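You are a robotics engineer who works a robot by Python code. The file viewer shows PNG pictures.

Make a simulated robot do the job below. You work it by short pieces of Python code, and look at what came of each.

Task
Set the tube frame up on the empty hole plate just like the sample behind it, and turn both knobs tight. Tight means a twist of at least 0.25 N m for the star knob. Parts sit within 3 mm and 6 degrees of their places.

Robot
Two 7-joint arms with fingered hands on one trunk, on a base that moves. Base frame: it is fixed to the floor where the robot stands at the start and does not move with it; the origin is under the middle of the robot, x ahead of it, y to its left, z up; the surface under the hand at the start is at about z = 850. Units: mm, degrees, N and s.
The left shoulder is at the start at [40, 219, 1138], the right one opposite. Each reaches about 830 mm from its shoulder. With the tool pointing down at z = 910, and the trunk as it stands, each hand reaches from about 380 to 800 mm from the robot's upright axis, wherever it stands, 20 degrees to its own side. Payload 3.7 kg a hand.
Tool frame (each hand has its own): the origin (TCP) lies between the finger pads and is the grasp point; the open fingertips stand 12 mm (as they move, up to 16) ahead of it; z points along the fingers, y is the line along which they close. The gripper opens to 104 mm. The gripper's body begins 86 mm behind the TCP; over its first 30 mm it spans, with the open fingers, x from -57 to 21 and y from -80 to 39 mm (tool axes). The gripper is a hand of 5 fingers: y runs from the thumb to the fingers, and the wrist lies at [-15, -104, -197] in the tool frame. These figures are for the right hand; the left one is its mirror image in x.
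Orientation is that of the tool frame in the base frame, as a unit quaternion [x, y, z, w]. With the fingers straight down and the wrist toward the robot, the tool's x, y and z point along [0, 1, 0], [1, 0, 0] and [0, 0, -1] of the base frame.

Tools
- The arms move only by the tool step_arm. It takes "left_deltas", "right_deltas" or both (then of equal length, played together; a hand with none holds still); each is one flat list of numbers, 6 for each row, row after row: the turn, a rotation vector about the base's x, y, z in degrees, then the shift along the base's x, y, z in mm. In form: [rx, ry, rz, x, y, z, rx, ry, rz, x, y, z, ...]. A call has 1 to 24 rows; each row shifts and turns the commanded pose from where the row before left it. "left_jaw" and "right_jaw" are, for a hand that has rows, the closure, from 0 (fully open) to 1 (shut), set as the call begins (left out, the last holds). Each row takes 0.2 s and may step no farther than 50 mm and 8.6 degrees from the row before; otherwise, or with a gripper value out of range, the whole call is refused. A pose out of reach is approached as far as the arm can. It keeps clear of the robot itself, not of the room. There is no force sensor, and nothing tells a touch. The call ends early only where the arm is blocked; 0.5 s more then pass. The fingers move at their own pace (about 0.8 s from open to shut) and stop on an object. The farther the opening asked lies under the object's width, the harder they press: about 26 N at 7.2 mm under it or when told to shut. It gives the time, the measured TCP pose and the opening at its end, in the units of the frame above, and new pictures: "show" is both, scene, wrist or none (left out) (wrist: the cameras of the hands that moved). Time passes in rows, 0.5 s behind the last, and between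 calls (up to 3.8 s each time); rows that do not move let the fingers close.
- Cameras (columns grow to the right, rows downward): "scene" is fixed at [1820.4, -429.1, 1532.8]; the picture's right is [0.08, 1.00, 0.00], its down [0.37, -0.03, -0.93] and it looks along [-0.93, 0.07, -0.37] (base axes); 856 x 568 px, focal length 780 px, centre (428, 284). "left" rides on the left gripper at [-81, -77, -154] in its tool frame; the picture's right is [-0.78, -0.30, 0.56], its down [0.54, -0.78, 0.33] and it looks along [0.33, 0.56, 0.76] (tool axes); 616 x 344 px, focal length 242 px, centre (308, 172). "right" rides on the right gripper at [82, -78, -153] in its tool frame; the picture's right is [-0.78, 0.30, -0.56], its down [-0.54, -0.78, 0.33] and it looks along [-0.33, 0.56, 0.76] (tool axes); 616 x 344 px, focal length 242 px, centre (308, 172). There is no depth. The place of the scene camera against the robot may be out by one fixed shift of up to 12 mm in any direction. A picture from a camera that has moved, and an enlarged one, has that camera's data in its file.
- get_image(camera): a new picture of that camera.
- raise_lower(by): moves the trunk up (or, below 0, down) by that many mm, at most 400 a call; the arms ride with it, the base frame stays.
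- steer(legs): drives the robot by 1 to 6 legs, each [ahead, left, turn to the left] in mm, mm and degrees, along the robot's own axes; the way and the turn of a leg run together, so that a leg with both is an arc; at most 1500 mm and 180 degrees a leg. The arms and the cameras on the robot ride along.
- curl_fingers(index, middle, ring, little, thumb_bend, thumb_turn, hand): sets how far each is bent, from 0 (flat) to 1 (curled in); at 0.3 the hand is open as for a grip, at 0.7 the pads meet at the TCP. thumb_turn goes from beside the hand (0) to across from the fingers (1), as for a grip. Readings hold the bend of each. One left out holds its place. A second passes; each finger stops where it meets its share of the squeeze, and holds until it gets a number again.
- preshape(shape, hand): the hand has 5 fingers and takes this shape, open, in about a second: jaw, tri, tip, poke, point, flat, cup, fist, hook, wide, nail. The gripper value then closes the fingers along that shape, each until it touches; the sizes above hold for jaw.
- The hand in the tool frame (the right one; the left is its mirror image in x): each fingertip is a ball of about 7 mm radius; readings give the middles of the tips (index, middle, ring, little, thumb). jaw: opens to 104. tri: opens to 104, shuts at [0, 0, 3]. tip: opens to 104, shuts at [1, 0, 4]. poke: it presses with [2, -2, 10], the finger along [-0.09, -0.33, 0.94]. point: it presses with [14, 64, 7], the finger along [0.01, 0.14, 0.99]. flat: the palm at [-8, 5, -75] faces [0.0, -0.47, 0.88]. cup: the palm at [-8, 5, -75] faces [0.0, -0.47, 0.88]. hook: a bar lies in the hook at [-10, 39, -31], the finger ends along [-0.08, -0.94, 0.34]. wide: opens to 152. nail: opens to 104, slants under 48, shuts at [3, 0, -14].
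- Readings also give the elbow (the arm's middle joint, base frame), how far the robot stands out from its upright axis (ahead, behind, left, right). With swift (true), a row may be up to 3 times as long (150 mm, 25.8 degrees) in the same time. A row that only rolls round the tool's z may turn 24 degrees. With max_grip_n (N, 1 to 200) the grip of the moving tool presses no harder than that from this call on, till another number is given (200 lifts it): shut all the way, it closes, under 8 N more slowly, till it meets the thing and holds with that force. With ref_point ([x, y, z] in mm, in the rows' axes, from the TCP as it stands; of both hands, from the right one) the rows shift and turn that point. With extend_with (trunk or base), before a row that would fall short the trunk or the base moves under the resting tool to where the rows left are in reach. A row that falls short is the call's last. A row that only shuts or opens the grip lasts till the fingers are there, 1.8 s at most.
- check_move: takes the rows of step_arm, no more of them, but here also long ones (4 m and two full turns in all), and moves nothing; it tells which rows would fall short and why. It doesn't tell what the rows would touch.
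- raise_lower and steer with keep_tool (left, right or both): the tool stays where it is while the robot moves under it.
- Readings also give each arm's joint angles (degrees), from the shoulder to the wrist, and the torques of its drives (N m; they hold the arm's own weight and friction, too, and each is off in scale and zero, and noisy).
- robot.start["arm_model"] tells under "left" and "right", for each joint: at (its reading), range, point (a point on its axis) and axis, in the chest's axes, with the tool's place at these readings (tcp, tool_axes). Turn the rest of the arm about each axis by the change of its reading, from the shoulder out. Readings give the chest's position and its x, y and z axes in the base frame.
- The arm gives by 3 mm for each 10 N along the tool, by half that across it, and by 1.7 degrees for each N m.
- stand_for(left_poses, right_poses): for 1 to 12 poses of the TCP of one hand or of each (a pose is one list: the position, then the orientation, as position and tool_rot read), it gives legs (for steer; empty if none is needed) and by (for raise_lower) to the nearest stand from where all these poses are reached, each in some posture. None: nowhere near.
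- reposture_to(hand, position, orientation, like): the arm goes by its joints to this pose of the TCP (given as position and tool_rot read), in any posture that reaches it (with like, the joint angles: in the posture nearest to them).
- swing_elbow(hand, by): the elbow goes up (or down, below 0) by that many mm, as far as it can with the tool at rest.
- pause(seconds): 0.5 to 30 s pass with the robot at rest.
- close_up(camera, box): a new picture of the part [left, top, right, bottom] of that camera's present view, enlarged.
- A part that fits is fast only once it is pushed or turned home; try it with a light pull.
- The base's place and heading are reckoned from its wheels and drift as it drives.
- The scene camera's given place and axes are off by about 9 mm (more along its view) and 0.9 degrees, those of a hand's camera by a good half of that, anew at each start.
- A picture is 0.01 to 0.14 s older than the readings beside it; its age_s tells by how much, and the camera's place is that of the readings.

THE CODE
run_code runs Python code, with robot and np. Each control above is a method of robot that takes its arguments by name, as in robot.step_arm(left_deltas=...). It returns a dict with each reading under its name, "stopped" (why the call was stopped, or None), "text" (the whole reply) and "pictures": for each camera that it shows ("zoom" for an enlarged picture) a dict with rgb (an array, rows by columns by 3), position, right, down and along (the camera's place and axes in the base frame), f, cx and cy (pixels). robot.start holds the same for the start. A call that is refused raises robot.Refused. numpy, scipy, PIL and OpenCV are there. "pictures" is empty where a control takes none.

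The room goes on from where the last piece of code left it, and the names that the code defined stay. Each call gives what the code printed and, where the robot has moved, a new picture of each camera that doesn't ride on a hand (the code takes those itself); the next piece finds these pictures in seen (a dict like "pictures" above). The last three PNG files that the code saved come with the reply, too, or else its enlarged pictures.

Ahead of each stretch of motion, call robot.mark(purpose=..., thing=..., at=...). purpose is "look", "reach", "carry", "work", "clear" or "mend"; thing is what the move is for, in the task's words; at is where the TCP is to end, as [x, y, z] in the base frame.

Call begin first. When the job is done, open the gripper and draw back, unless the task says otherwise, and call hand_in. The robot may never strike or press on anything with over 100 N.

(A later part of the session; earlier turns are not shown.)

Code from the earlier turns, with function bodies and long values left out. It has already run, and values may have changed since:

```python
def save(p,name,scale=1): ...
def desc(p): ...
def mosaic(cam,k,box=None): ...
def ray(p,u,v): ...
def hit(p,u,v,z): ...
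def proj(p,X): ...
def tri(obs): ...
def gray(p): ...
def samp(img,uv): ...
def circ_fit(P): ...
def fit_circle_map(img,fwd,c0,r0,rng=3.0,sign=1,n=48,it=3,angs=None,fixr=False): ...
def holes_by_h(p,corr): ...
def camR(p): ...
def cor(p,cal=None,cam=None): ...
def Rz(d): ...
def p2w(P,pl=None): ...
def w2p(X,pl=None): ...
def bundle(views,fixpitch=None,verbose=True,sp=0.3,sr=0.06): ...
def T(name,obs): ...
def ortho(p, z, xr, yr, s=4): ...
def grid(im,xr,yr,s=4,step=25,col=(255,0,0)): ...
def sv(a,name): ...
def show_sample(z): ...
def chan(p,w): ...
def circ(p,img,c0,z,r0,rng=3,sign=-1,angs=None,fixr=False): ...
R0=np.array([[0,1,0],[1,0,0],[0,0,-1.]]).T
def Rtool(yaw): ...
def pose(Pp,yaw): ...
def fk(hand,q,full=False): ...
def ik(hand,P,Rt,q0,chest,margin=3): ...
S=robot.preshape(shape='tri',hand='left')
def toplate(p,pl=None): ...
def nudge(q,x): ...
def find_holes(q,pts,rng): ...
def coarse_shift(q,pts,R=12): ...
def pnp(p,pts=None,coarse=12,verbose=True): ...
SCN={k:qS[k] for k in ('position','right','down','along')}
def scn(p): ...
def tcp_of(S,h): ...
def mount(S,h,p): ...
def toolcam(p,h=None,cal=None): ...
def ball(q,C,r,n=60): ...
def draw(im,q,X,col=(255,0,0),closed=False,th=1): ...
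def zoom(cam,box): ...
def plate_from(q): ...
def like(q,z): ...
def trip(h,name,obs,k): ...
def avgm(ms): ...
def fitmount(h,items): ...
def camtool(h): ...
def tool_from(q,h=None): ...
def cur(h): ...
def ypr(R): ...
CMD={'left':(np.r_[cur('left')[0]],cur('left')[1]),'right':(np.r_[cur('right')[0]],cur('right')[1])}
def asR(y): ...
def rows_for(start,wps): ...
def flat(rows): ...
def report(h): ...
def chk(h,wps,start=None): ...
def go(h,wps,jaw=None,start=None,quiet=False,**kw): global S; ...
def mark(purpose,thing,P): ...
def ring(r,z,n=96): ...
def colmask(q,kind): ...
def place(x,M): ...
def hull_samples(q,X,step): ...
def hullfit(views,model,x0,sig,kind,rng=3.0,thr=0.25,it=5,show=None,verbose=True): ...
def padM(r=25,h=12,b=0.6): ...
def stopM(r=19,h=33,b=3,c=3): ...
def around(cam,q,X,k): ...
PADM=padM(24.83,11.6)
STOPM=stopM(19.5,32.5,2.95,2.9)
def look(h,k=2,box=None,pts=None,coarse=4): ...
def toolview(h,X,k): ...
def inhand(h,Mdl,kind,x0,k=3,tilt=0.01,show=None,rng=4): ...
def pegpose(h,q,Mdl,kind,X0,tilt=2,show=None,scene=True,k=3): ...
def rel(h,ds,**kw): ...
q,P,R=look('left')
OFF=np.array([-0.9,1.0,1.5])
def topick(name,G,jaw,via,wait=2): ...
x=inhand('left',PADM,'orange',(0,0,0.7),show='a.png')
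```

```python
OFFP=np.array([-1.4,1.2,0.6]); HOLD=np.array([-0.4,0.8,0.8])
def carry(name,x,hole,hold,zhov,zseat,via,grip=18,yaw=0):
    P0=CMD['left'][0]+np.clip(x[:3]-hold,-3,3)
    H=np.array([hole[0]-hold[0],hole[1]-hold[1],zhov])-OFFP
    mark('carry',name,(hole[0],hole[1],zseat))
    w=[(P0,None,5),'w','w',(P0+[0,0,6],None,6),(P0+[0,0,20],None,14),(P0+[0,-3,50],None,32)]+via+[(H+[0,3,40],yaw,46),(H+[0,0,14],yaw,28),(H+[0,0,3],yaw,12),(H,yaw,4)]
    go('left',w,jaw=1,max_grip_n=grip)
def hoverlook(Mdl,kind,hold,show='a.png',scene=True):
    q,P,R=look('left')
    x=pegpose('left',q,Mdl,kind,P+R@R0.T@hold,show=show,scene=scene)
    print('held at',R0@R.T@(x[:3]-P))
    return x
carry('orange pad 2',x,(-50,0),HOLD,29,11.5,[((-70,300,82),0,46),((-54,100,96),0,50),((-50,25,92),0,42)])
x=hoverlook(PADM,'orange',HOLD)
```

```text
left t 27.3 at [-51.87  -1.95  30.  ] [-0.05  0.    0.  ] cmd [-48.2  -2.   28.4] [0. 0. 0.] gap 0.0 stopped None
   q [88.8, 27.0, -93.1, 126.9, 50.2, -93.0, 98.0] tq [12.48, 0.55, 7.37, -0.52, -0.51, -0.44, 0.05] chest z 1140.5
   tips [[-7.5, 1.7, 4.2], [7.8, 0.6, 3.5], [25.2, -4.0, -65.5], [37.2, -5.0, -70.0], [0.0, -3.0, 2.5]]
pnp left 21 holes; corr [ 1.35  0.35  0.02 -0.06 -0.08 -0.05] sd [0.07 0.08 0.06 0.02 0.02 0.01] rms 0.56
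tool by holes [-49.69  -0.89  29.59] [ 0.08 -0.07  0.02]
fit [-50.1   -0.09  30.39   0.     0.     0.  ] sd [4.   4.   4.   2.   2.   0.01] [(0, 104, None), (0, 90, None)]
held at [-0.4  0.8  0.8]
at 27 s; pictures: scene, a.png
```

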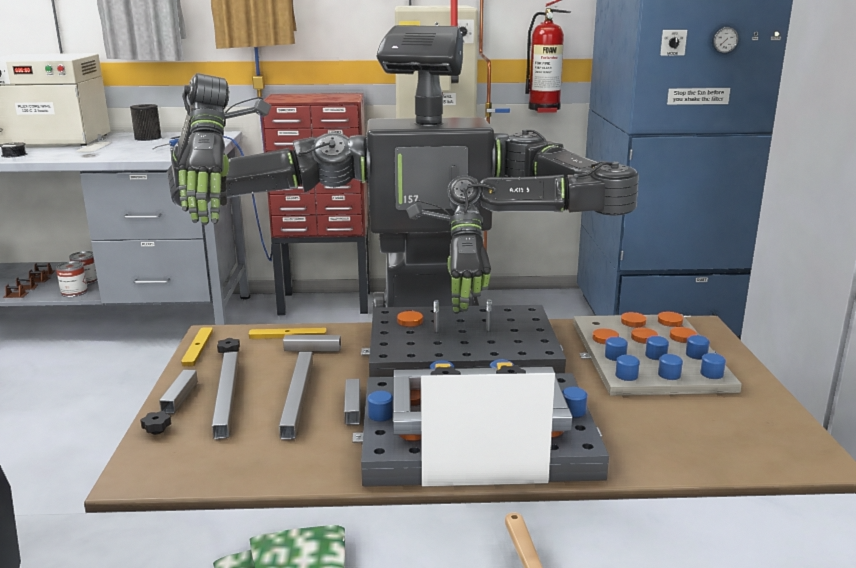

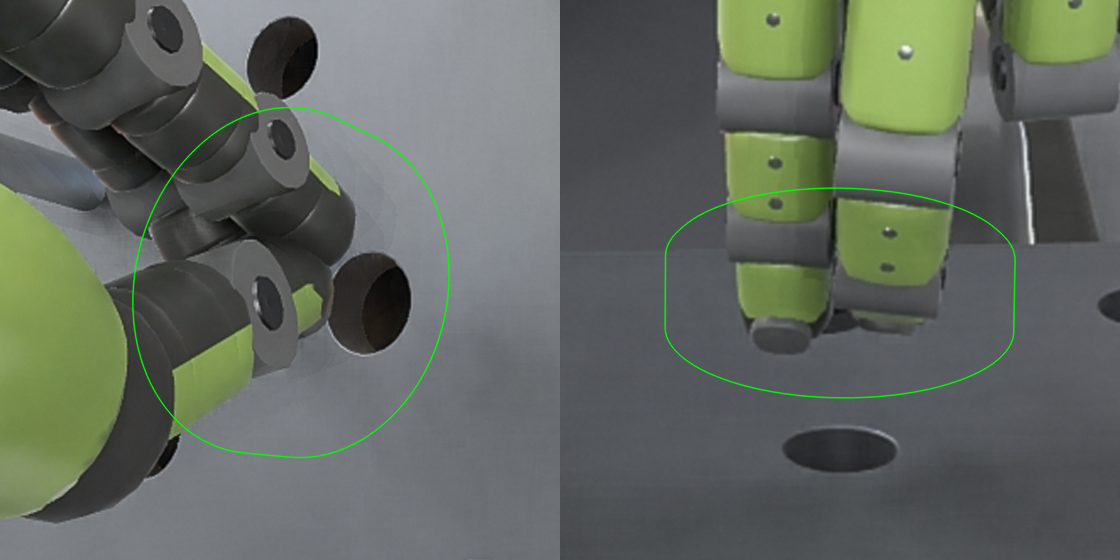

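```python
z=around('scene',SCN,(-79,355,-15),6)
x=hullfit([z],lambda x:place(x,PADM),[-79,355,-11.7,0,0,0],[0.3,2,2,2,2,.01],'orange',show='b.png')
assert abs(x[2]+11.7)<1 and abs(x[1]-355)<1.5
OFF=np.array([-0.2,0.2,1.3])
G=np.array((-78.7,354.3,-12.6)); C=G-OFF
mark('mend','orange pad 2',G)
go('left',[((-50,0,70),0,45),((-54,40,96),0,48),((-62,200,96),0,49),(C+[0,-12,62],0,48),(C+[0,0,26],0,38),(C+[0,0,6],0,20),(C,0,6)],jaw=0.42)
x=inhand('left',PADM,'orange',(0,0,0.7),show='a.png')
```

```text
fit [-79.03 355.72 -11.53  -0.03   0.45  -0.  ] sd [0.3  0.12 0.14 0.19 0.12 0.01] [(90, 92, 0.05)]
left t 30.5 at [-82.19 356.18 -12.9 ] [-0.13  0.   -0.16] cmd [-78.5 354.1 -13.9] [0. 0. 0.] gap 60.4 stopped None
   q [77.2, 96.4, -90.8, 125.8, 60.2, -46.8, 39.3] tq [3.62, 2.34, 6.6, 0.01, -0.16, -0.07, 0.08] chest z 1135.0
   tips [[-9.4, 36.8, 3.6], [9.0, 37.6, 4.1], [25.0, -7.3, -56.2], [35.2, -8.0, -61.9], [0.2, -37.8, 3.2]]
fit [ 0.47 -1.23  0.95  0.    0.    0.  ] sd [0.09 0.1  0.17 0.01 0.01 0.01] [(97, 104, 0.05)]
at 31 s; pictures: scene, b.png, a.png
```

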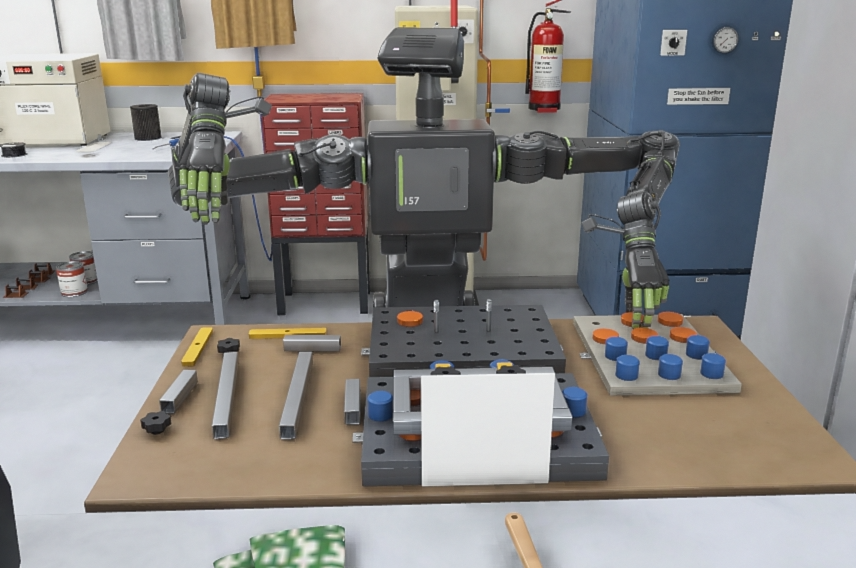

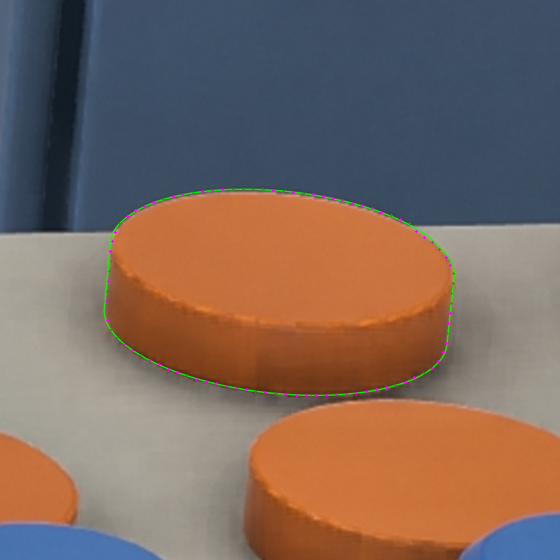

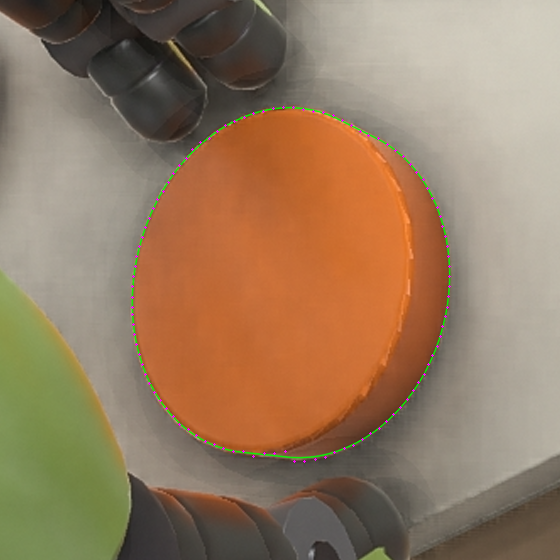

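```python
def closeon(x,hold,Mdl,kind,grip=18):
    d=np.clip(x[:3]-hold,-3,3); P0=CMD['left'][0]+d
    go('left',[(P0,None,5),'w','w','w'],jaw=1,max_grip_n=grip)
    print(S['robot x, y, heading'],S['left_bend'])
    return inhand('left',Mdl,kind,hold,show='a.png')
x=closeon(x,HOLD,PADM,'orange')
```

```text
left t 31.8 at [-80.75 354.72 -13.2 ] [-0.13 -0.08 -0.08] cmd [-77.63 352.07 -13.75] [0. 0. 0.] gap 45.2 stopped None
   q [77.2, 95.9, -90.7, 125.9, 60.0, -47.3, 39.8] tq [3.78, 2.93, 6.56, -0.23, -0.03, 0.14, -0.03] chest z 1135.0
   tips [[-8.8, 26.4, 3.3], [9.1, 27.7, 4.1], [25.0, -7.3, -56.2], [35.2, -8.0, -61.9], [0.4, -34.3, 3.4]]
[-6.5, -320.6, 0.3] [0.55, 0.55, 0.95, 0.96, 0.51, 1.0]
fit [-1.14  1.31  0.91 -0.   -0.    0.  ] sd [0.09 0.11 0.19 0.01 0.01 0.01] [(91, 104, 0.06)]
at 32 s; pictures: scene, a.png
```

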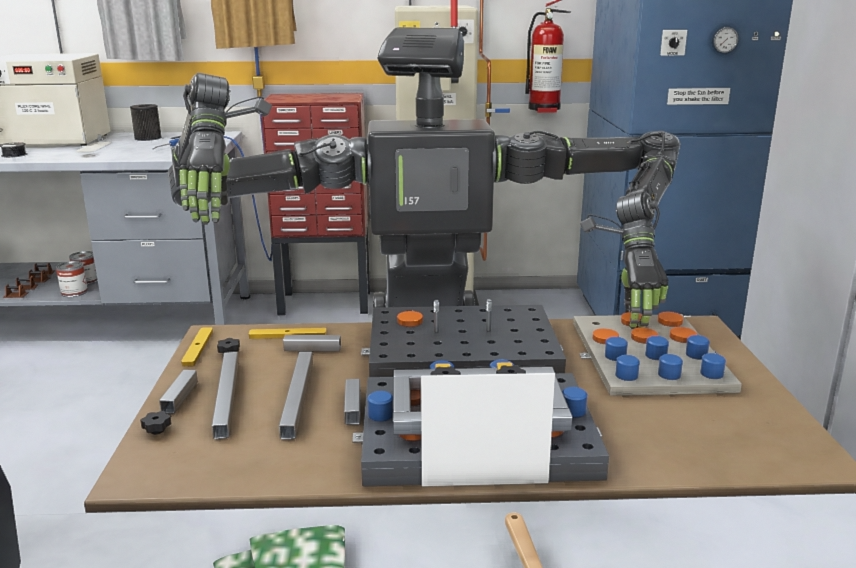

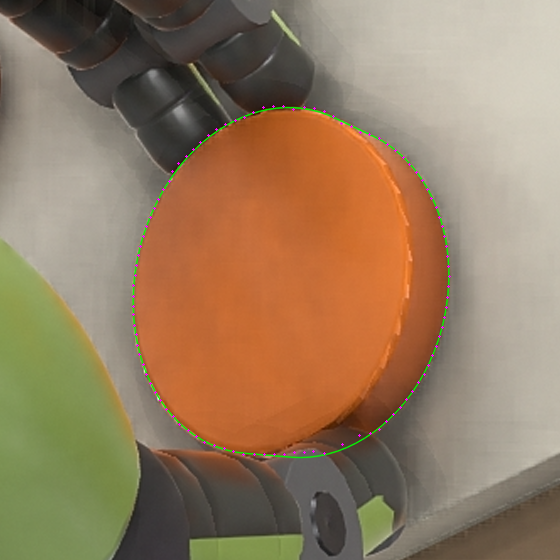

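```python
def carry2(name,hole,hold,zhov,zseat,via,yaw=0,pre=1):
    P0=CMD['left'][0]
    H=np.array([hole[0]-hold[0],hole[1]-hold[1],zhov])-OFFP
    mark('carry',name,(hole[0],hole[1],zseat))
    go('left',['w']*pre+[(P0+[0,0,9],None,5),(P0+[0,0,22],None,13)])
    if S['left_finger_gap']<25: raise RuntimeError('lost it')
    x=inhand('left',PADM if zseat<15 else STOPM,'orange' if zseat<15 else 'blue',hold,tilt=2,show='b.png')
    if abs(x[2]-hold[2])>3: raise RuntimeError('slipped')
    H=np.array([hole[0]-x[0],hole[1]-x[1],zhov])-OFFP
    go('left',[(P0+[0,-3,50],None,32)]+via+[(H+[0,3,40],yaw,46),(H+[0,0,14],yaw,28),(H+[0,0,3],yaw,12),(H,yaw,4)])
    return x[:3]
hold=carry2('orange pad 2',(-50,0),HOLD,29,11.5,[((-70,300,82),0,46),((-54,100,96),0,50),((-50,25,92),0,42)])
x=hoverlook(PADM,'orange',hold)
```

```text
left t 33.7 at [-79.41 353.25   8.5 ] [ 0.19 -0.08  0.08] cmd [-77.63 352.07   8.25] [0. 0. 0.] gap 40.2 stopped None
   q [78.7, 96.5, -87.5, 126.7, 64.0, -50.8, 37.8] tq [4.34, 2.38, 8.31, -0.68, -0.29, 0.45, 0.12] chest z 1134.9
   tips [[-9.4, 26.3, 3.5], [9.3, 25.4, 3.9], [25.3, -5.1, -64.5], [37.6, -5.4, -70.1], [0.1, -31.2, 2.8]]
fit [-0.46  1.69  0.85 -0.32  0.28  0.  ] sd [0.18 0.16 0.38 0.5  0.44 0.01] [(76, 104, 0.06)]
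left t 37.4 at [-52.57  -1.77  28.5 ] [ 0.19 -0.    0.16] cmd [-48.14  -2.89  28.4 ] [0. 0. 0.] gap 39.9 stopped None
   q [87.5, 26.8, -92.0, 127.1, 49.6, -94.1, 97.6] tq [13.32, 0.69, 7.89, -0.43, -0.87, -0.42, 0.11] chest z 1139.6
   tips [[-9.3, 26.0, 3.9], [9.3, 25.4, 3.9], [25.3, -5.1, -64.5], [37.6, -5.4, -70.1], [0.6, -31.4, 3.1]]
pnp left 17 holes; corr [-0.02  0.89  0.01 -0.05 -0.03  0.05] sd [0.07 0.12 0.06 0.03 0.02 0.01] rms 0.5
tool by holes [-51.16  -2.05  28.27] [ 0.08 -0.06  0.03]
fit [-51.59  -0.47  29.06   0.32  -0.11   0.  ] sd [0.05 0.05 0.07 0.21 0.23 0.01] [(73, 104, 0.07), (39, 90, 0.11)]
held at [-0.43  1.58  0.79]
at 37 s; pictures: scene, b.png, a.png
```

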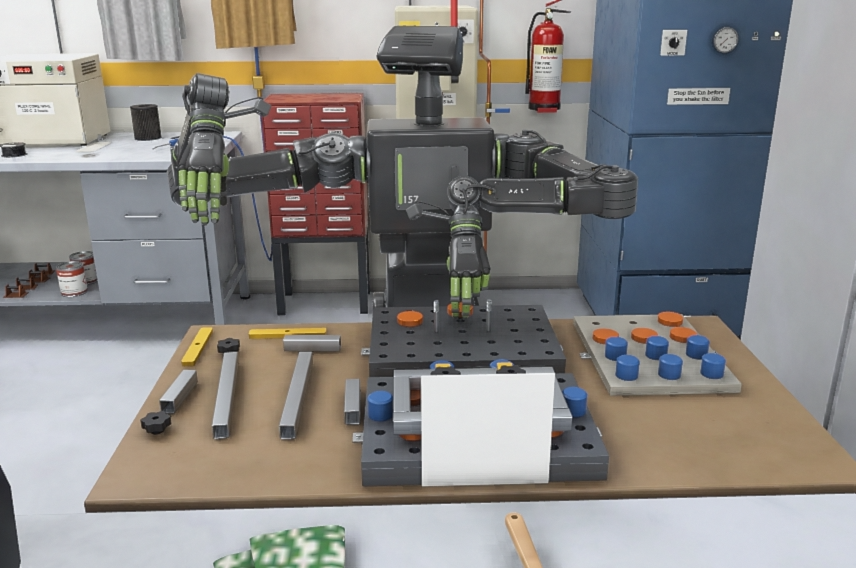

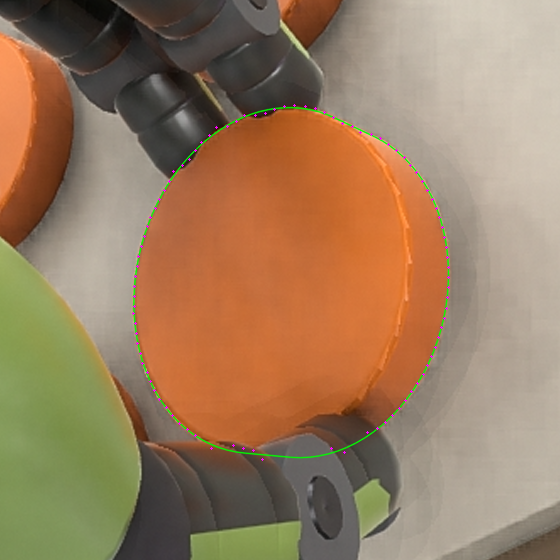

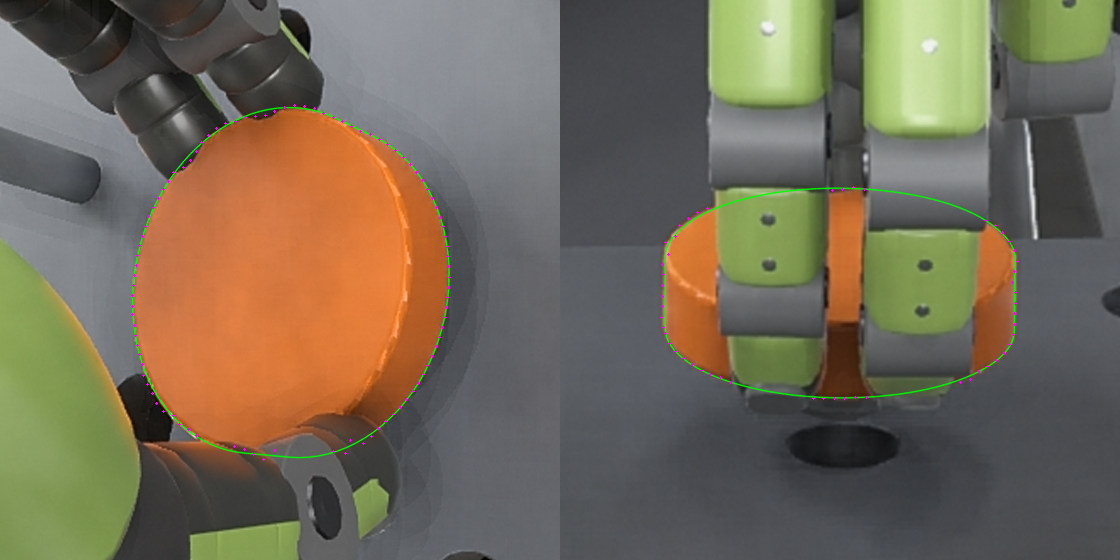

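```python
def insert(x,hole,Mdl,kind,hold,top,scene=True):
    # top: height of the seated peg's top
    tip=place(x,np.array([[0,0,-top-10.]]))[0]
    d=np.array([hole[0]-tip[0],hole[1]-tip[1]]); dz=(top+8.5)-x[2]
    rel('left',[((*d,-1),5),((*d,dz),4)],quiet=True)
    x=hoverlook(Mdl,kind,hold,scene=scene)
    e=np.array(hole)-x[:2]; tilt=np.linalg.norm(x[3:5])
    if np.linalg.norm(e)>1.5 or x[2]>top+10.8 or tilt>3.5: print('NOT IN',e,x); return x,False
    dz=top-1.0-x[2]
    rel('left',[((*(e*0.8),-2),3),((*(e*0.8),dz),4)])
    x=hoverlook(Mdl,kind,hold,scene=scene)
    return x,abs(x[2]-top)<0.9
x,ok=insert(x,(-50,0),PADM,'orange',hold,12); print(ok)
```

```text
pnp left 18 holes; corr [0.99 0.18 0.75 0.04 0.01 0.01] sd [0.06 0.08 0.06 0.02 0.02 0.01] rms 0.4
tool by holes [-48.41  -1.76  20.68] [ 0.04 -0.07  0.06]
fit [-49.08  -0.31  21.82   0.09   0.05   0.  ] sd [0.06 0.06 0.06 0.22 0.22 0.01] [(78, 104, 0.07), (33, 90, 0.19)]
held at [-0.67  1.46  1.13]
left t 39.4 at [-49.91  -0.4   10.9 ] [-0.13 -0.08 -0.08] cmd [-47.32  -2.3    9.02] [0. 0. 0.] gap 39.6 stopped None
   q [85.4, 26.7, -93.7, 126.0, 46.6, -92.7, 97.5] tq [12.2, 0.35, 7.11, -1.26, -1.02, -0.26, 0.01] chest z 1140.1
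   tips [[-9.3, 26.0, 3.9], [9.3, 25.4, 3.9], [25.3, -5.1, -64.5], [37.6, -5.4, -70.1], [0.8, -32.0, 2.7]]
pnp left 15 holes; corr [ 1.24  0.64  0.16 -0.    0.01 -0.01] sd [0.07 0.07 0.07 0.02 0.02 0.01] rms 0.42
tool by holes [-48.46  -2.13  11.06] [ 0.03 -0.11  0.04]
fit [-49.68  -0.26  12.32   0.01   0.06  -0.  ] sd [0.06 0.05 0.06 0.22 0.22 0.01] [(73, 104, 0.07), (38, 90, 0.12)]
held at [-1.22  1.87  1.26]
True
at 39 s; pictures: scene, a.png
```

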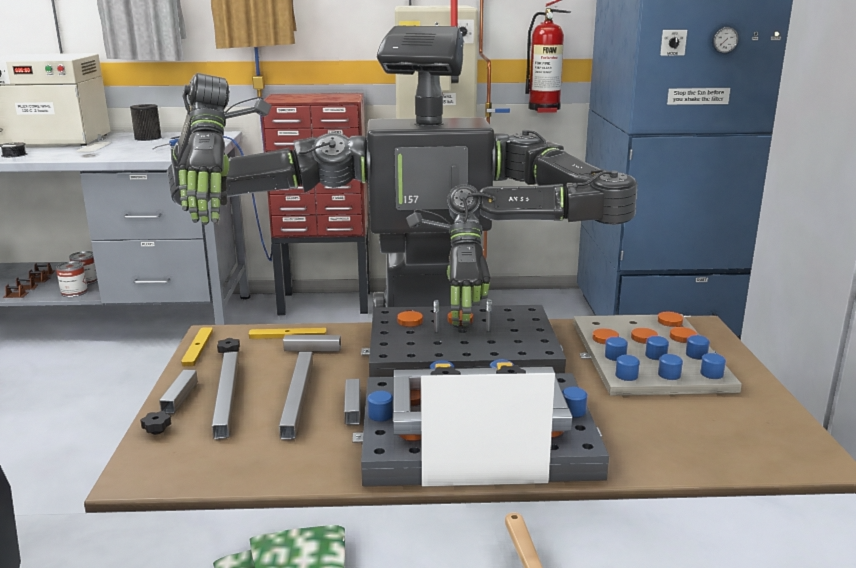

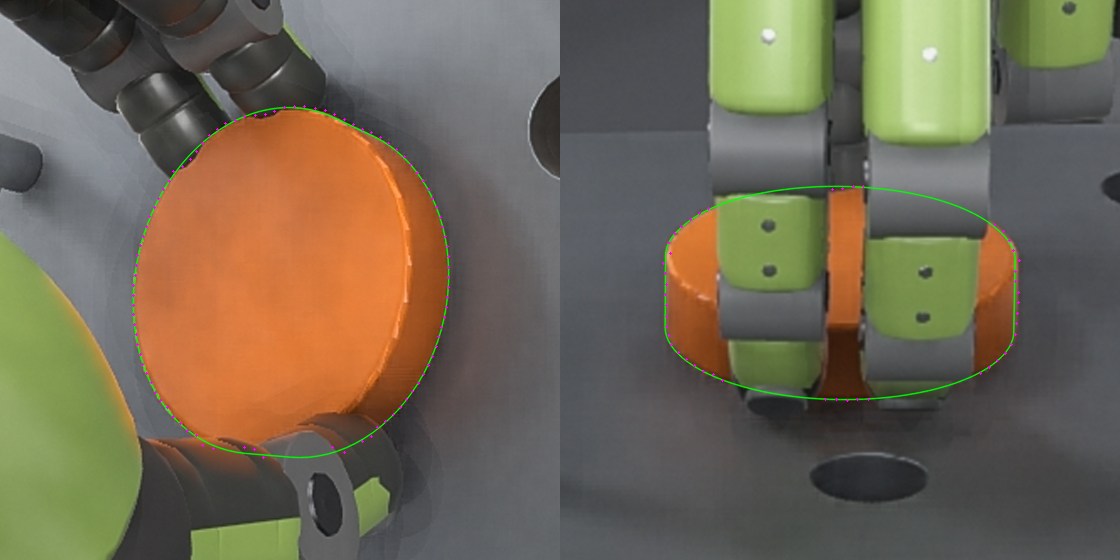

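```python
OFF=np.array([-0.8,1.0,1.2]); OFFP=np.array([-1.6,0.9,0.6])
def carry2(name,hole,hold,zhov,zseat,via,yaw=0,pre=1):
    P0=CMD['left'][0]
    mark('carry',name,(hole[0],hole[1],zseat))
    go('left',['w']*pre+[(P0+[0,0,9],None,5),(P0+[0,0,22],None,13)],quiet=True)
    print('gap',S['left_finger_gap'])
    if S['left_finger_gap']<20: raise RuntimeError('lost it')
    x=inhand('left',PADM if zseat<15 else STOPM,'orange' if zseat<15 else 'blue',hold,tilt=2,show='b.png')
    if abs(x[2]-hold[2])>3: raise RuntimeError('slipped')
    H=np.array([hole[0]-x[0],hole[1]-x[1],zhov])-OFFP
    go('left',[(P0+[0,-3,50],None,32)]+via+[(H+[0,3,40],yaw,46),(H+[0,0,14],yaw,28),(H+[0,0,3],yaw,12),(H,yaw,4),'w'])
    return x[:3]
topick('orange pad 3',(-78.7,430.3,-12.6),0.42,[((-50,3,75),0,46),((-52,40,96),0,45),((-62,230,92),0,49)])
x=inhand('left',PADM,'orange',(0,0,0.7))
x=closeon(x,HOLD,PADM,'orange')
hold=carry2('orange pad 3',(-50,100),HOLD,29,11.5,[((-72,380,76),0,48),((-56,190,88),0,50),((-51,125,86),0,42)])
x=hoverlook(PADM,'orange',hold)
```

```text
left t 44.8 at [-80.26 428.26 -10.4 ] [-0.13 -0.08 -0.08] cmd [-77.9 429.3 -13.8] [0. 0. 0.] gap 60.5 stopped None
   q [81.4, 100.2, -93.8, 114.6, 74.9, -42.4, 18.8] tq [3.09, 2.11, 7.38, -0.88, -0.08, 0.41, 0.08] chest z 1135.6
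   tips [[-8.5, 36.9, 4.1], [8.6, 36.5, 4.7], [25.3, -7.1, -54.6], [35.6, -8.0, -61.7], [-0.1, -39.0, 2.9]]
fit [-0.38  3.56 -0.85 -0.    0.    0.  ] sd [0.09 0.11 0.18 0.01 0.01 0.01] [(94, 104, 0.06)]
left t 46.1 at [-82.13 430.81 -13.1 ] [ 0.03 -0.16 -0.  ] cmd [-77.88 432.06 -15.45] [0. 0. 0.] gap 42.8 stopped None
   q [81.2, 100.4, -93.9, 114.0, 75.5, -41.9, 17.8] tq [3.09, 2.46, 7.69, -0.27, 0.1, 0.4, 0.04] chest z 1135.6
   tips [[-9.2, 27.8, 4.6], [9.7, 27.4, 3.9], [24.6, -7.2, -57.4], [36.0, -8.8, -64.4], [-0.2, -31.9, 3.0]]
[-6.5, -320.6, 0.3] [0.54, 0.55, 0.96, 0.97, 0.53, 1.0]
fit [ 0.14 -1.07  0.86 -0.   -0.    0.  ] sd [0.09 0.11 0.18 0.01 0.01 0.01] [(91, 104, 0.08)]
gap 41.1
fit [ 0.36 -1.2   0.68  0.36 -0.48  0.  ] sd [0.13 0.14 0.31 0.44 0.47 0.01] [(85, 104, 0.07)]
left t 51.1 at [-50.63 100.32  27.7 ] [ 0.03 -0.08  0.08] cmd [-48.76 100.3   28.4 ] [0. 0. 0.] gap 40.1 stopped None
   q [85.2, 48.7, -89.3, 134.5, 48.9, -86.4, 85.1] tq [11.71, 0.95, 7.72, -0.46, -0.77, -0.06, 0.05] chest z 1137.1
   tips [[-9.4, 26.7, 4.5], [9.7, 27.4, 3.9], [25.4, -3.8, -66.1], [36.9, -6.1, -70.3], [-1.0, -30.3, 2.7]]
pnp left 18 holes; corr [ 0.22 -0.39  0.41 -0.09  0.06  0.1 ] sd [0.07 0.09 0.06 0.02 0.02 0.01] rms 0.53
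tool by holes [-48.15 100.26  27.89] [ 0.11 -0.06  0.03]
fit [-47.61  98.37  28.62   0.94  -0.16   0.  ] sd [0.05 0.05 0.05 0.21 0.17 0.01] [(82, 104, 0.06), (41, 90, 0.08)]
held at [ 0.54 -1.89  0.73]
at 51 s; pictures: scene, b.png, a.png
```

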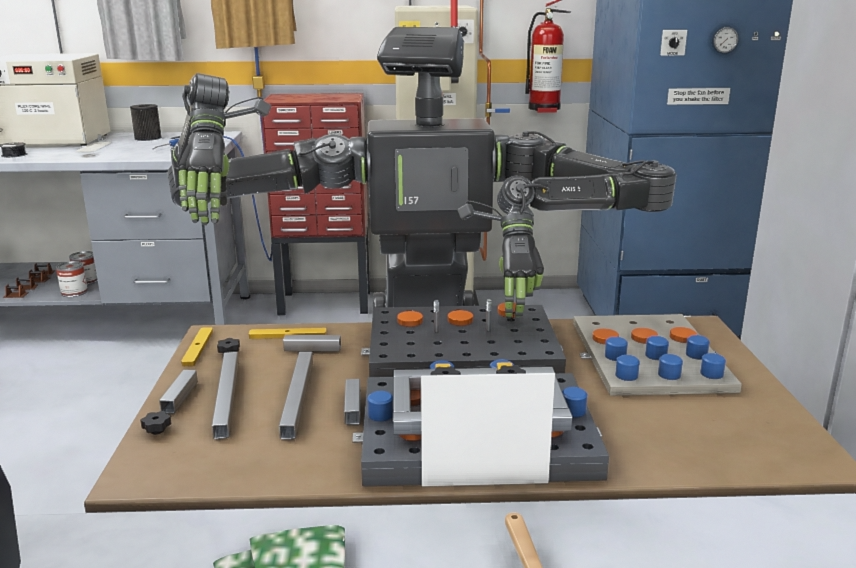

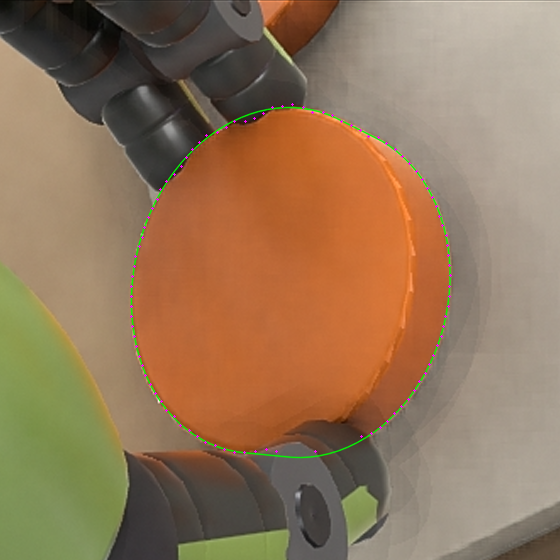

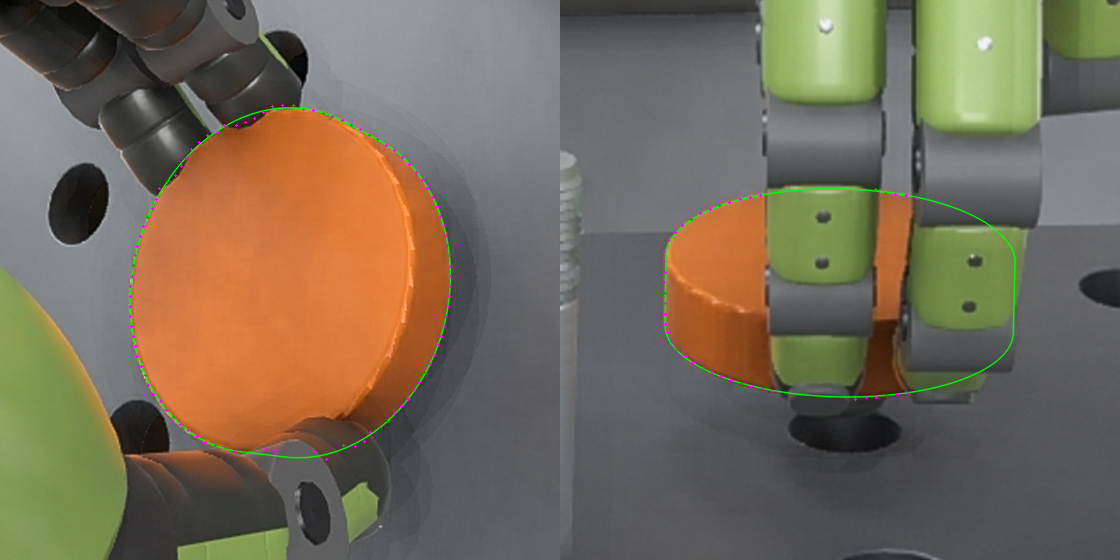

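```python
for k in range(2):
    S=robot.pause(seconds=0.5); report('left'); print(S['chest position'],S['chest axes'][0])
    q,P,R=look('left')
```

```text
left t 51.6 at [-50.42 100.22  27.8 ] [ 0.03 -0.08  0.08] cmd [-48.76 100.3   28.4 ] [0. 0. 0.] gap 40.1 stopped None
   q [85.2, 48.7, -89.2, 134.5, 48.9, -86.4, 85.0] tq [11.28, 0.6, 7.42, -0.63, -0.83, -0.18, 0.04] chest z 1137.1
   tips [[-9.4, 26.7, 4.5], [9.7, 27.4, 3.9], [25.4, -3.8, -66.1], [36.9, -6.1, -70.3], [-1.0, -30.3, 2.7]]
[-2.5, -321.5, 1137.1] [1.0, 0.006, -0.0013]
pnp left 18 holes; corr [ 0.09 -0.29  0.42 -0.1   0.05  0.08] sd [0.07 0.09 0.06 0.03 0.02 0.01] rms 0.63
tool by holes [-48.07 100.16  28.  ] [ 0.08 -0.08  0.01]
left t 52.1 at [-50.52 100.22  27.8 ] [ 0.03 -0.08  0.08] cmd [-48.76 100.3   28.4 ] [0. 0. 0.] gap 39.5 stopped None
   q [85.2, 48.7, -89.2, 134.5, 48.9, -86.4, 85.0] tq [11.26, 0.29, 7.55, -0.33, -0.81, -0.17, 0.05] chest z 1137.1
   tips [[-9.4, 26.7, 4.5], [9.7, 27.4, 3.9], [25.4, -3.8, -66.1], [36.9, -6.1, -70.3], [-1.0, -30.3, 2.7]]
[-2.5, -321.4, 1137.1] [1.0, 0.006, -0.0013]
pnp left 18 holes; corr [ 0.16 -0.27  0.53 -0.09  0.04  0.08] sd [0.07 0.09 0.06 0.02 0.02 0.01] rms 0.65
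tool by holes [-48.09 100.11  28.03] [ 0.08 -0.06  0.  ]
at 52 s; pictures: scene, 351_zoom.png, 352_zoom.png, 353_zoom.png
```

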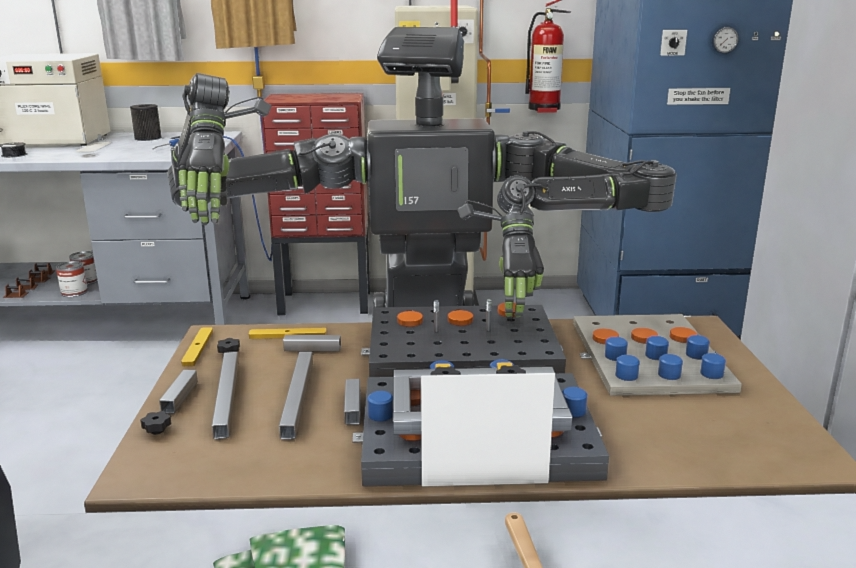

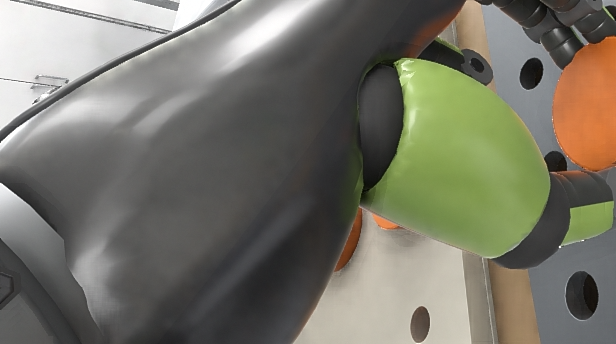

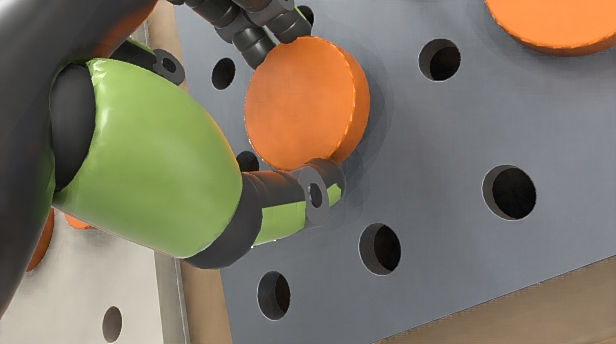

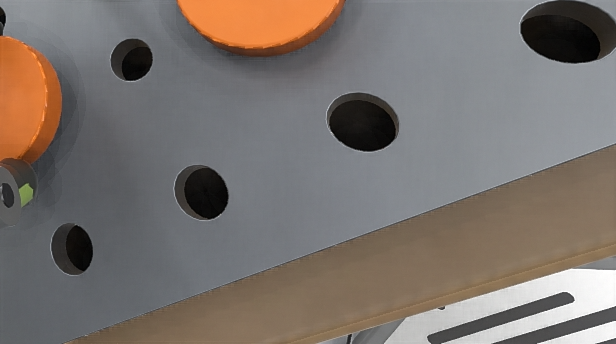

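```python
def insert(x,hole,Mdl,kind,hold,top,scene=True,gain=0.8):
    tip=place(x,np.array([[0,0,-top-10.]]))[0]
    d=gain*np.array([hole[0]-tip[0],hole[1]-tip[1]]); dz=(top+8.5)-x[2]
    rel('left',[((*d,-1),5),((*d,dz),4)],quiet=True)
    x=hoverlook(Mdl,kind,hold,scene=scene)
    e=np.array(hole)-x[:2]; tilt=np.linalg.norm(x[3:5])
    if np.linalg.norm(e)>1.5 or x[2]>top+10.8 or tilt>3.5: print('NOT IN',e,x); return x,False
    dz=top-1.0-x[2]
    rel('left',[((*(e*0.6),-2),3),((*(e*0.6),dz),4)])
    x=hoverlook(Mdl,kind,hold,scene=scene)
    return x,abs(x[2]-top)<0.9
x,ok=insert(x,(-50,100),PADM,'orange',np.array([0.5,-1.8,0.7]),12); print(ok)
```

```text
pnp left 17 holes; corr [ 1.51  0.46  0.47 -0.12  0.04  0.02] sd [0.07 0.09 0.07 0.02 0.02 0.01] rms 0.49
tool by holes [-51.02 101.53  20.59] [ 0.06 -0.09  0.04]
fit [-50.61  99.72  21.5   -0.13   0.09   0.  ] sd [0.05 0.05 0.05 0.21 0.18 0.01] [(86, 104, 0.08), (35, 90, 0.08)]
held at [ 0.41 -1.81  0.91]
left t 54.2 at [-52.72 100.16  10.6 ] [0.03 0.   0.  ] cmd [-50.35 101.48   9.78] [0. 0. 0.] gap 39.4 stopped None
   q [82.8, 48.9, -90.6, 134.8, 45.4, -85.6, 85.9] tq [10.52, -0.33, 6.54, 0.41, -0.28, 0.09, 0.02] chest z 1137.1
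   tips [[-9.4, 26.7, 4.5], [9.7, 27.4, 3.9], [25.4, -3.8, -66.1], [36.9, -6.1, -70.3], [0.4, -29.9, 3.5]]
pnp left 16 holes; corr [ 1.37 -0.59  0.01 -0.01  0.05  0.07] sd [0.06 0.09 0.06 0.03 0.02 0.01] rms 0.61
tool by holes [-50.79 101.19  11.4 ] [ 0.11 -0.03 -0.09]
fit [-50.21  99.74  12.28   0.03  -0.09   0.  ] sd [0.05 0.06 0.06 0.21 0.19 0.01] [(84, 104, 0.08), (39, 91, 0.09)]
held at [ 0.58 -1.46  0.88]
True
at 54 s; pictures: scene, a.png
```

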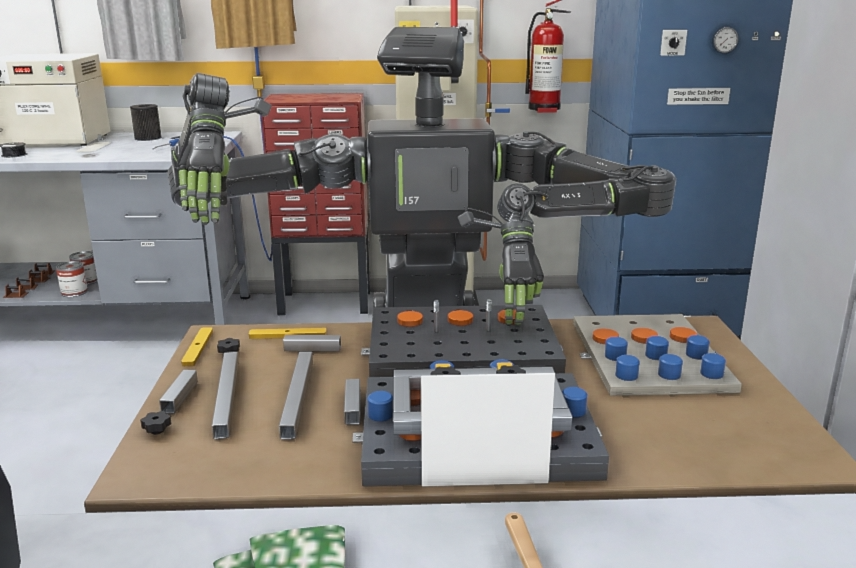

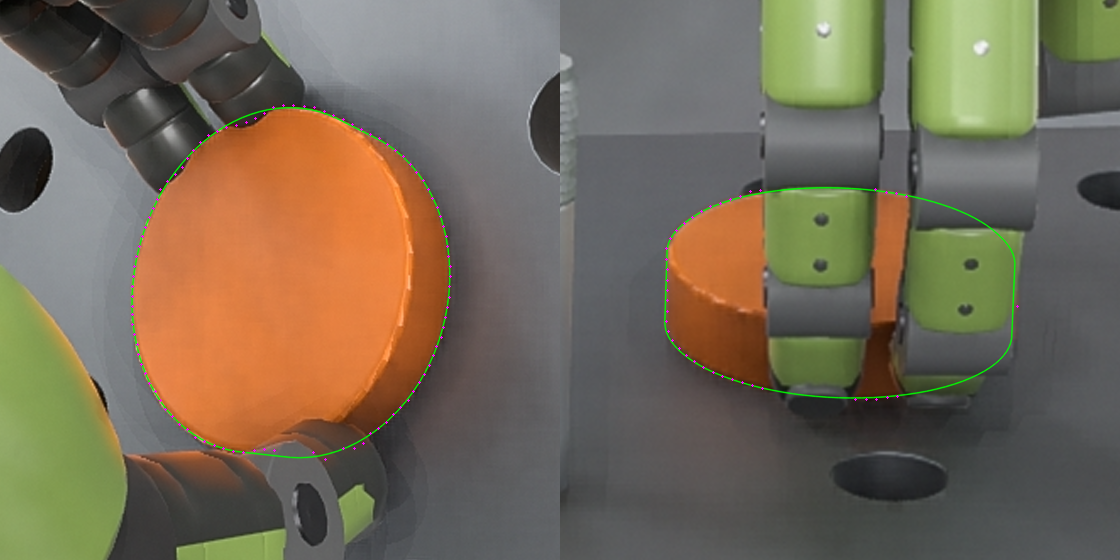

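```python
HOLDS=np.array([-0.4,0.3,10.5])
topick('blue stop 1',(73.3,278.8,-1.5),0.46,[((-50,104,70),0,40),((-30,160,88),0,45)])
x=inhand('left',STOPM,'blue',HOLDS,show='c.png')
print(x)
```

```text
left t 58.1 at [ 75.   277.84  -3.7 ] [ 0.19  0.   -0.16] cmd [ 74.1 277.8  -2.7] [0. 0. 0.] gap 55.3 stopped None
   q [79.3, 63.8, -85.8, 102.8, 58.5, -57.3, 45.8] tq [10.43, 1.17, 7.96, -0.44, -0.44, 0.5, 0.06] chest z 1138.9
   tips [[-8.9, 35.9, 3.8], [8.6, 33.2, 3.5], [25.0, -6.8, -56.1], [37.2, -8.4, -62.3], [0.0, -35.9, 2.9]]
fit [-2.77  1.6  12.17  0.   -0.    0.  ] sd [0.11 0.12 0.21 0.01 0.01 0.01] [(79, 97, 0.07)]
[-2.77  1.6  12.17  0.   -0.    0.  ]
at 58 s; pictures: scene, c.png
```

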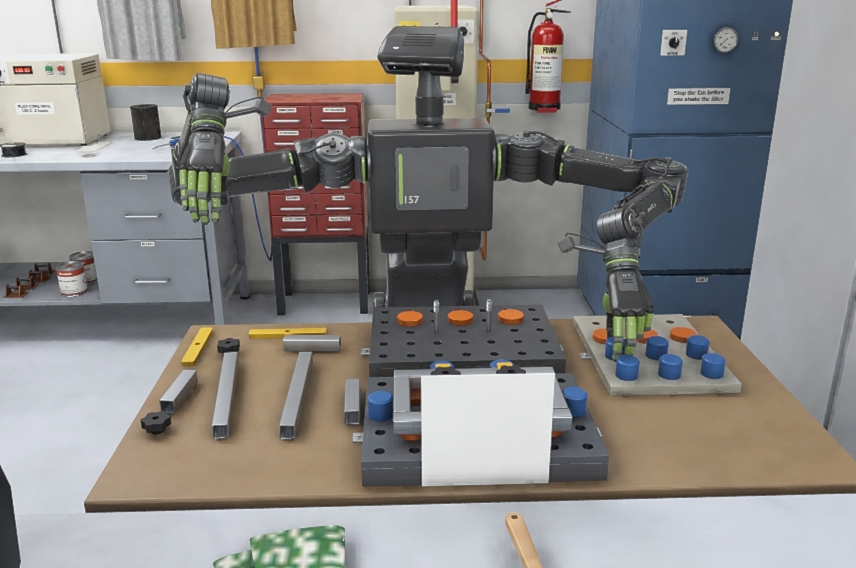

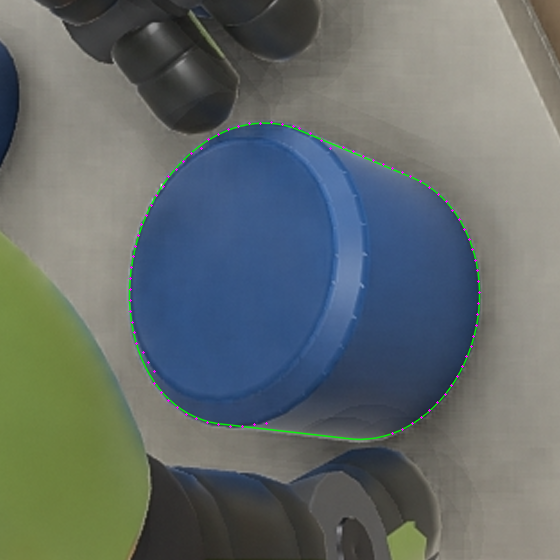

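```python
def closeon(x,hold,Mdl,kind,grip=18,gain=0.8):
    d=gain*np.clip(x[:3]-hold,-4,4); P0=CMD['left'][0]+d
    go('left',[(P0,None,6),'w','w','w','w'],jaw=1,max_grip_n=grip,quiet=True)
    print('gap',S['left_finger_gap'])
    return inhand('left',Mdl,kind,hold,show='a.png')
x=closeon(x,HOLDS,STOPM,'blue')
hold=carry2('blue stop 1',(0,-150),x[:3],39,22.5,[((66,245,90),0,48),((40,110,114),0,48),((8,-80,114),0,49),((1,-135,102),0,45)])
x=hoverlook(STOPM,'blue',hold)
```

```text
gap 34.5
fit [-1.2   1.23 11.1  -0.   -0.   -0.  ] sd [0.11 0.13 0.22 0.01 0.01 0.01] [(69, 97, 0.08)]
gap 29.6
fit [-0.45  2.27 10.65 -0.87  0.09 -0.  ] sd [0.39 0.47 0.3  0.9  0.82 0.01] [(68, 97, 0.05)]
left t 65.6 at [  -0.2  -153.86   38.3 ] [0.03 0.   0.  ] cmd [   2.05 -153.17   38.4 ] [0. 0. 0.] gap 30.2 stopped None
   q [90.3, -1.0, -92.4, 94.9, 53.1, -90.4, 94.7] tq [15.13, 0.1, 8.41, -1.06, -0.86, -0.2, 0.04] chest z 1140.6
   tips [[-8.3, 19.4, 3.4], [9.6, 21.5, 2.7], [27.0, -4.8, -65.1], [36.6, -4.5, -70.2], [-0.5, -25.9, 3.4]]
pnp left 5 holes; corr [ 0.71 -0.48 -0.56  0.05 -0.18 -0.04] sd [0.25 0.18 0.39 0.07 0.07 0.03] rms 0.46
tool by holes [   1.85 -153.07   38.72] [ 0.08  0.03 -0.11]
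fit [   1.71 -150.51   49.65   -0.63    1.24   -0.  ] sd [0.12 0.11 0.06 0.31 0.35 0.01] [(62, 97, 0.1), (63, 98, 0.15)]
held at [-0.11  2.56 10.93]
at 66 s; pictures: scene, b.png, a.png
```

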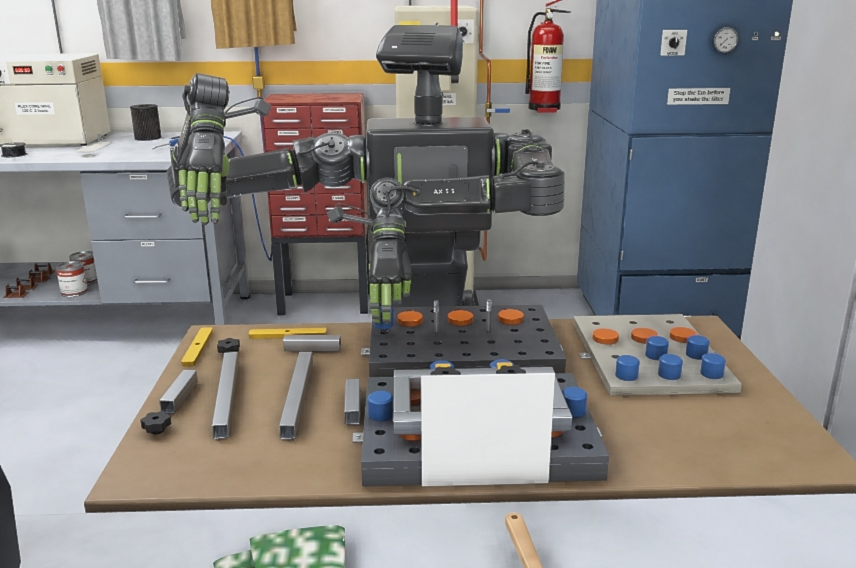

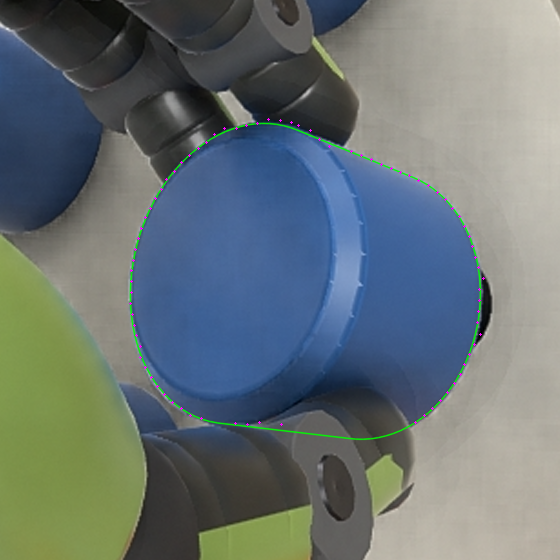

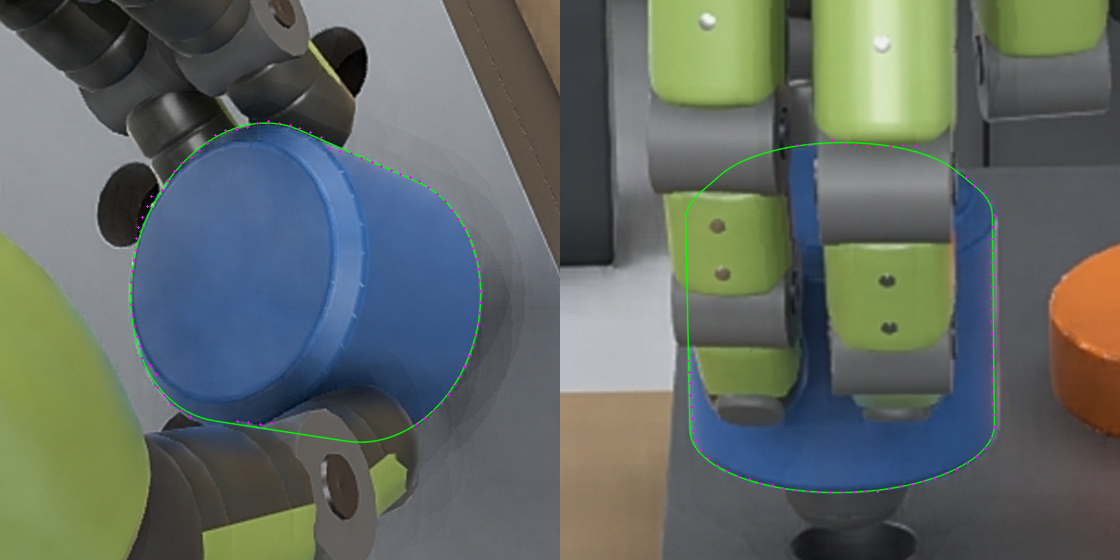

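```python
def insert(x,hole,Mdl,kind,hold,top,scene=True,gain=0.8):
    low=lambda x: place(x,np.array([[0,0,-top-3.]]))[0][:2]
    d=gain*(np.array(hole)-low(x)); dz=(top+8.0)-x[2]
    rel('left',[((*d,-1),5),((*d,dz),4)],quiet=True)
    x=hoverlook(Mdl,kind,hold,scene=scene)
    e=np.array(hole)-low(x); tilt=np.linalg.norm(x[3:5])
    if np.linalg.norm(e)>1.5 or x[2]>top+10.8 or tilt>3.5: print('NOT IN',e,x); return x,False
    dz=top-1.0-x[2]
    rel('left',[((*(e*0.6),-2),3),((*(e*0.6),dz),4)])
    x=hoverlook(Mdl,kind,hold,scene=scene)
    return x,abs(x[2]-top)<0.9
x,ok=insert(x,(0,-150),STOPM,'blue',hold,32.8); print(ok)
```

```text
pnp left 5 holes; corr [ 1.06  0.61 -0.78  0.   -0.12 -0.03] sd [0.23 0.17 0.38 0.07 0.07 0.03] rms 0.46
tool by holes [   0.29 -152.74   29.68] [ 0.07 -0.01 -0.06]
fit [   0.07 -150.57   40.7     0.45    0.93    0.  ] sd [0.12 0.12 0.06 0.35 0.38 0.01] [(68, 97, 0.1), (49, 98, 0.18)]
held at [-0.21  2.17 11.02]
left t 67.5 at [  -2.41 -153.31   22.6 ] [ 0.03 -0.08 -0.08] cmd [   1.61 -152.27   20.66] [0. 0. 0.] gap 30.3 stopped None
   q [88.6, -0.8, -93.7, 95.2, 51.2, -89.5, 95.7] tq [13.32, 0.75, 7.44, -0.76, -0.56, -0.34, -0.03] chest z 1140.6
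   tips [[-9.2, 19.3, 3.7], [9.6, 21.5, 2.7], [27.0, -4.8, -65.1], [36.6, -4.5, -70.2], [-0.5, -25.9, 3.4]]
pnp left 5 holes; corr [ 0.83 -0.85  0.08  0.   -0.06  0.08] sd [0.21 0.15 0.35 0.06 0.06 0.03] rms 0.29
tool by holes [   0.39 -152.16   22.15] [ 0.08 -0.11 -0.09]
fit [   0.15 -149.58   33.05   -0.58    0.73   -0.  ] sd [0.12 0.13 0.06 0.37 0.38 0.01] [(65, 97, 0.09), (48, 98, 0.17)]
held at [-0.21  2.56 10.91]
True
at 67 s; pictures: scene, a.png
```

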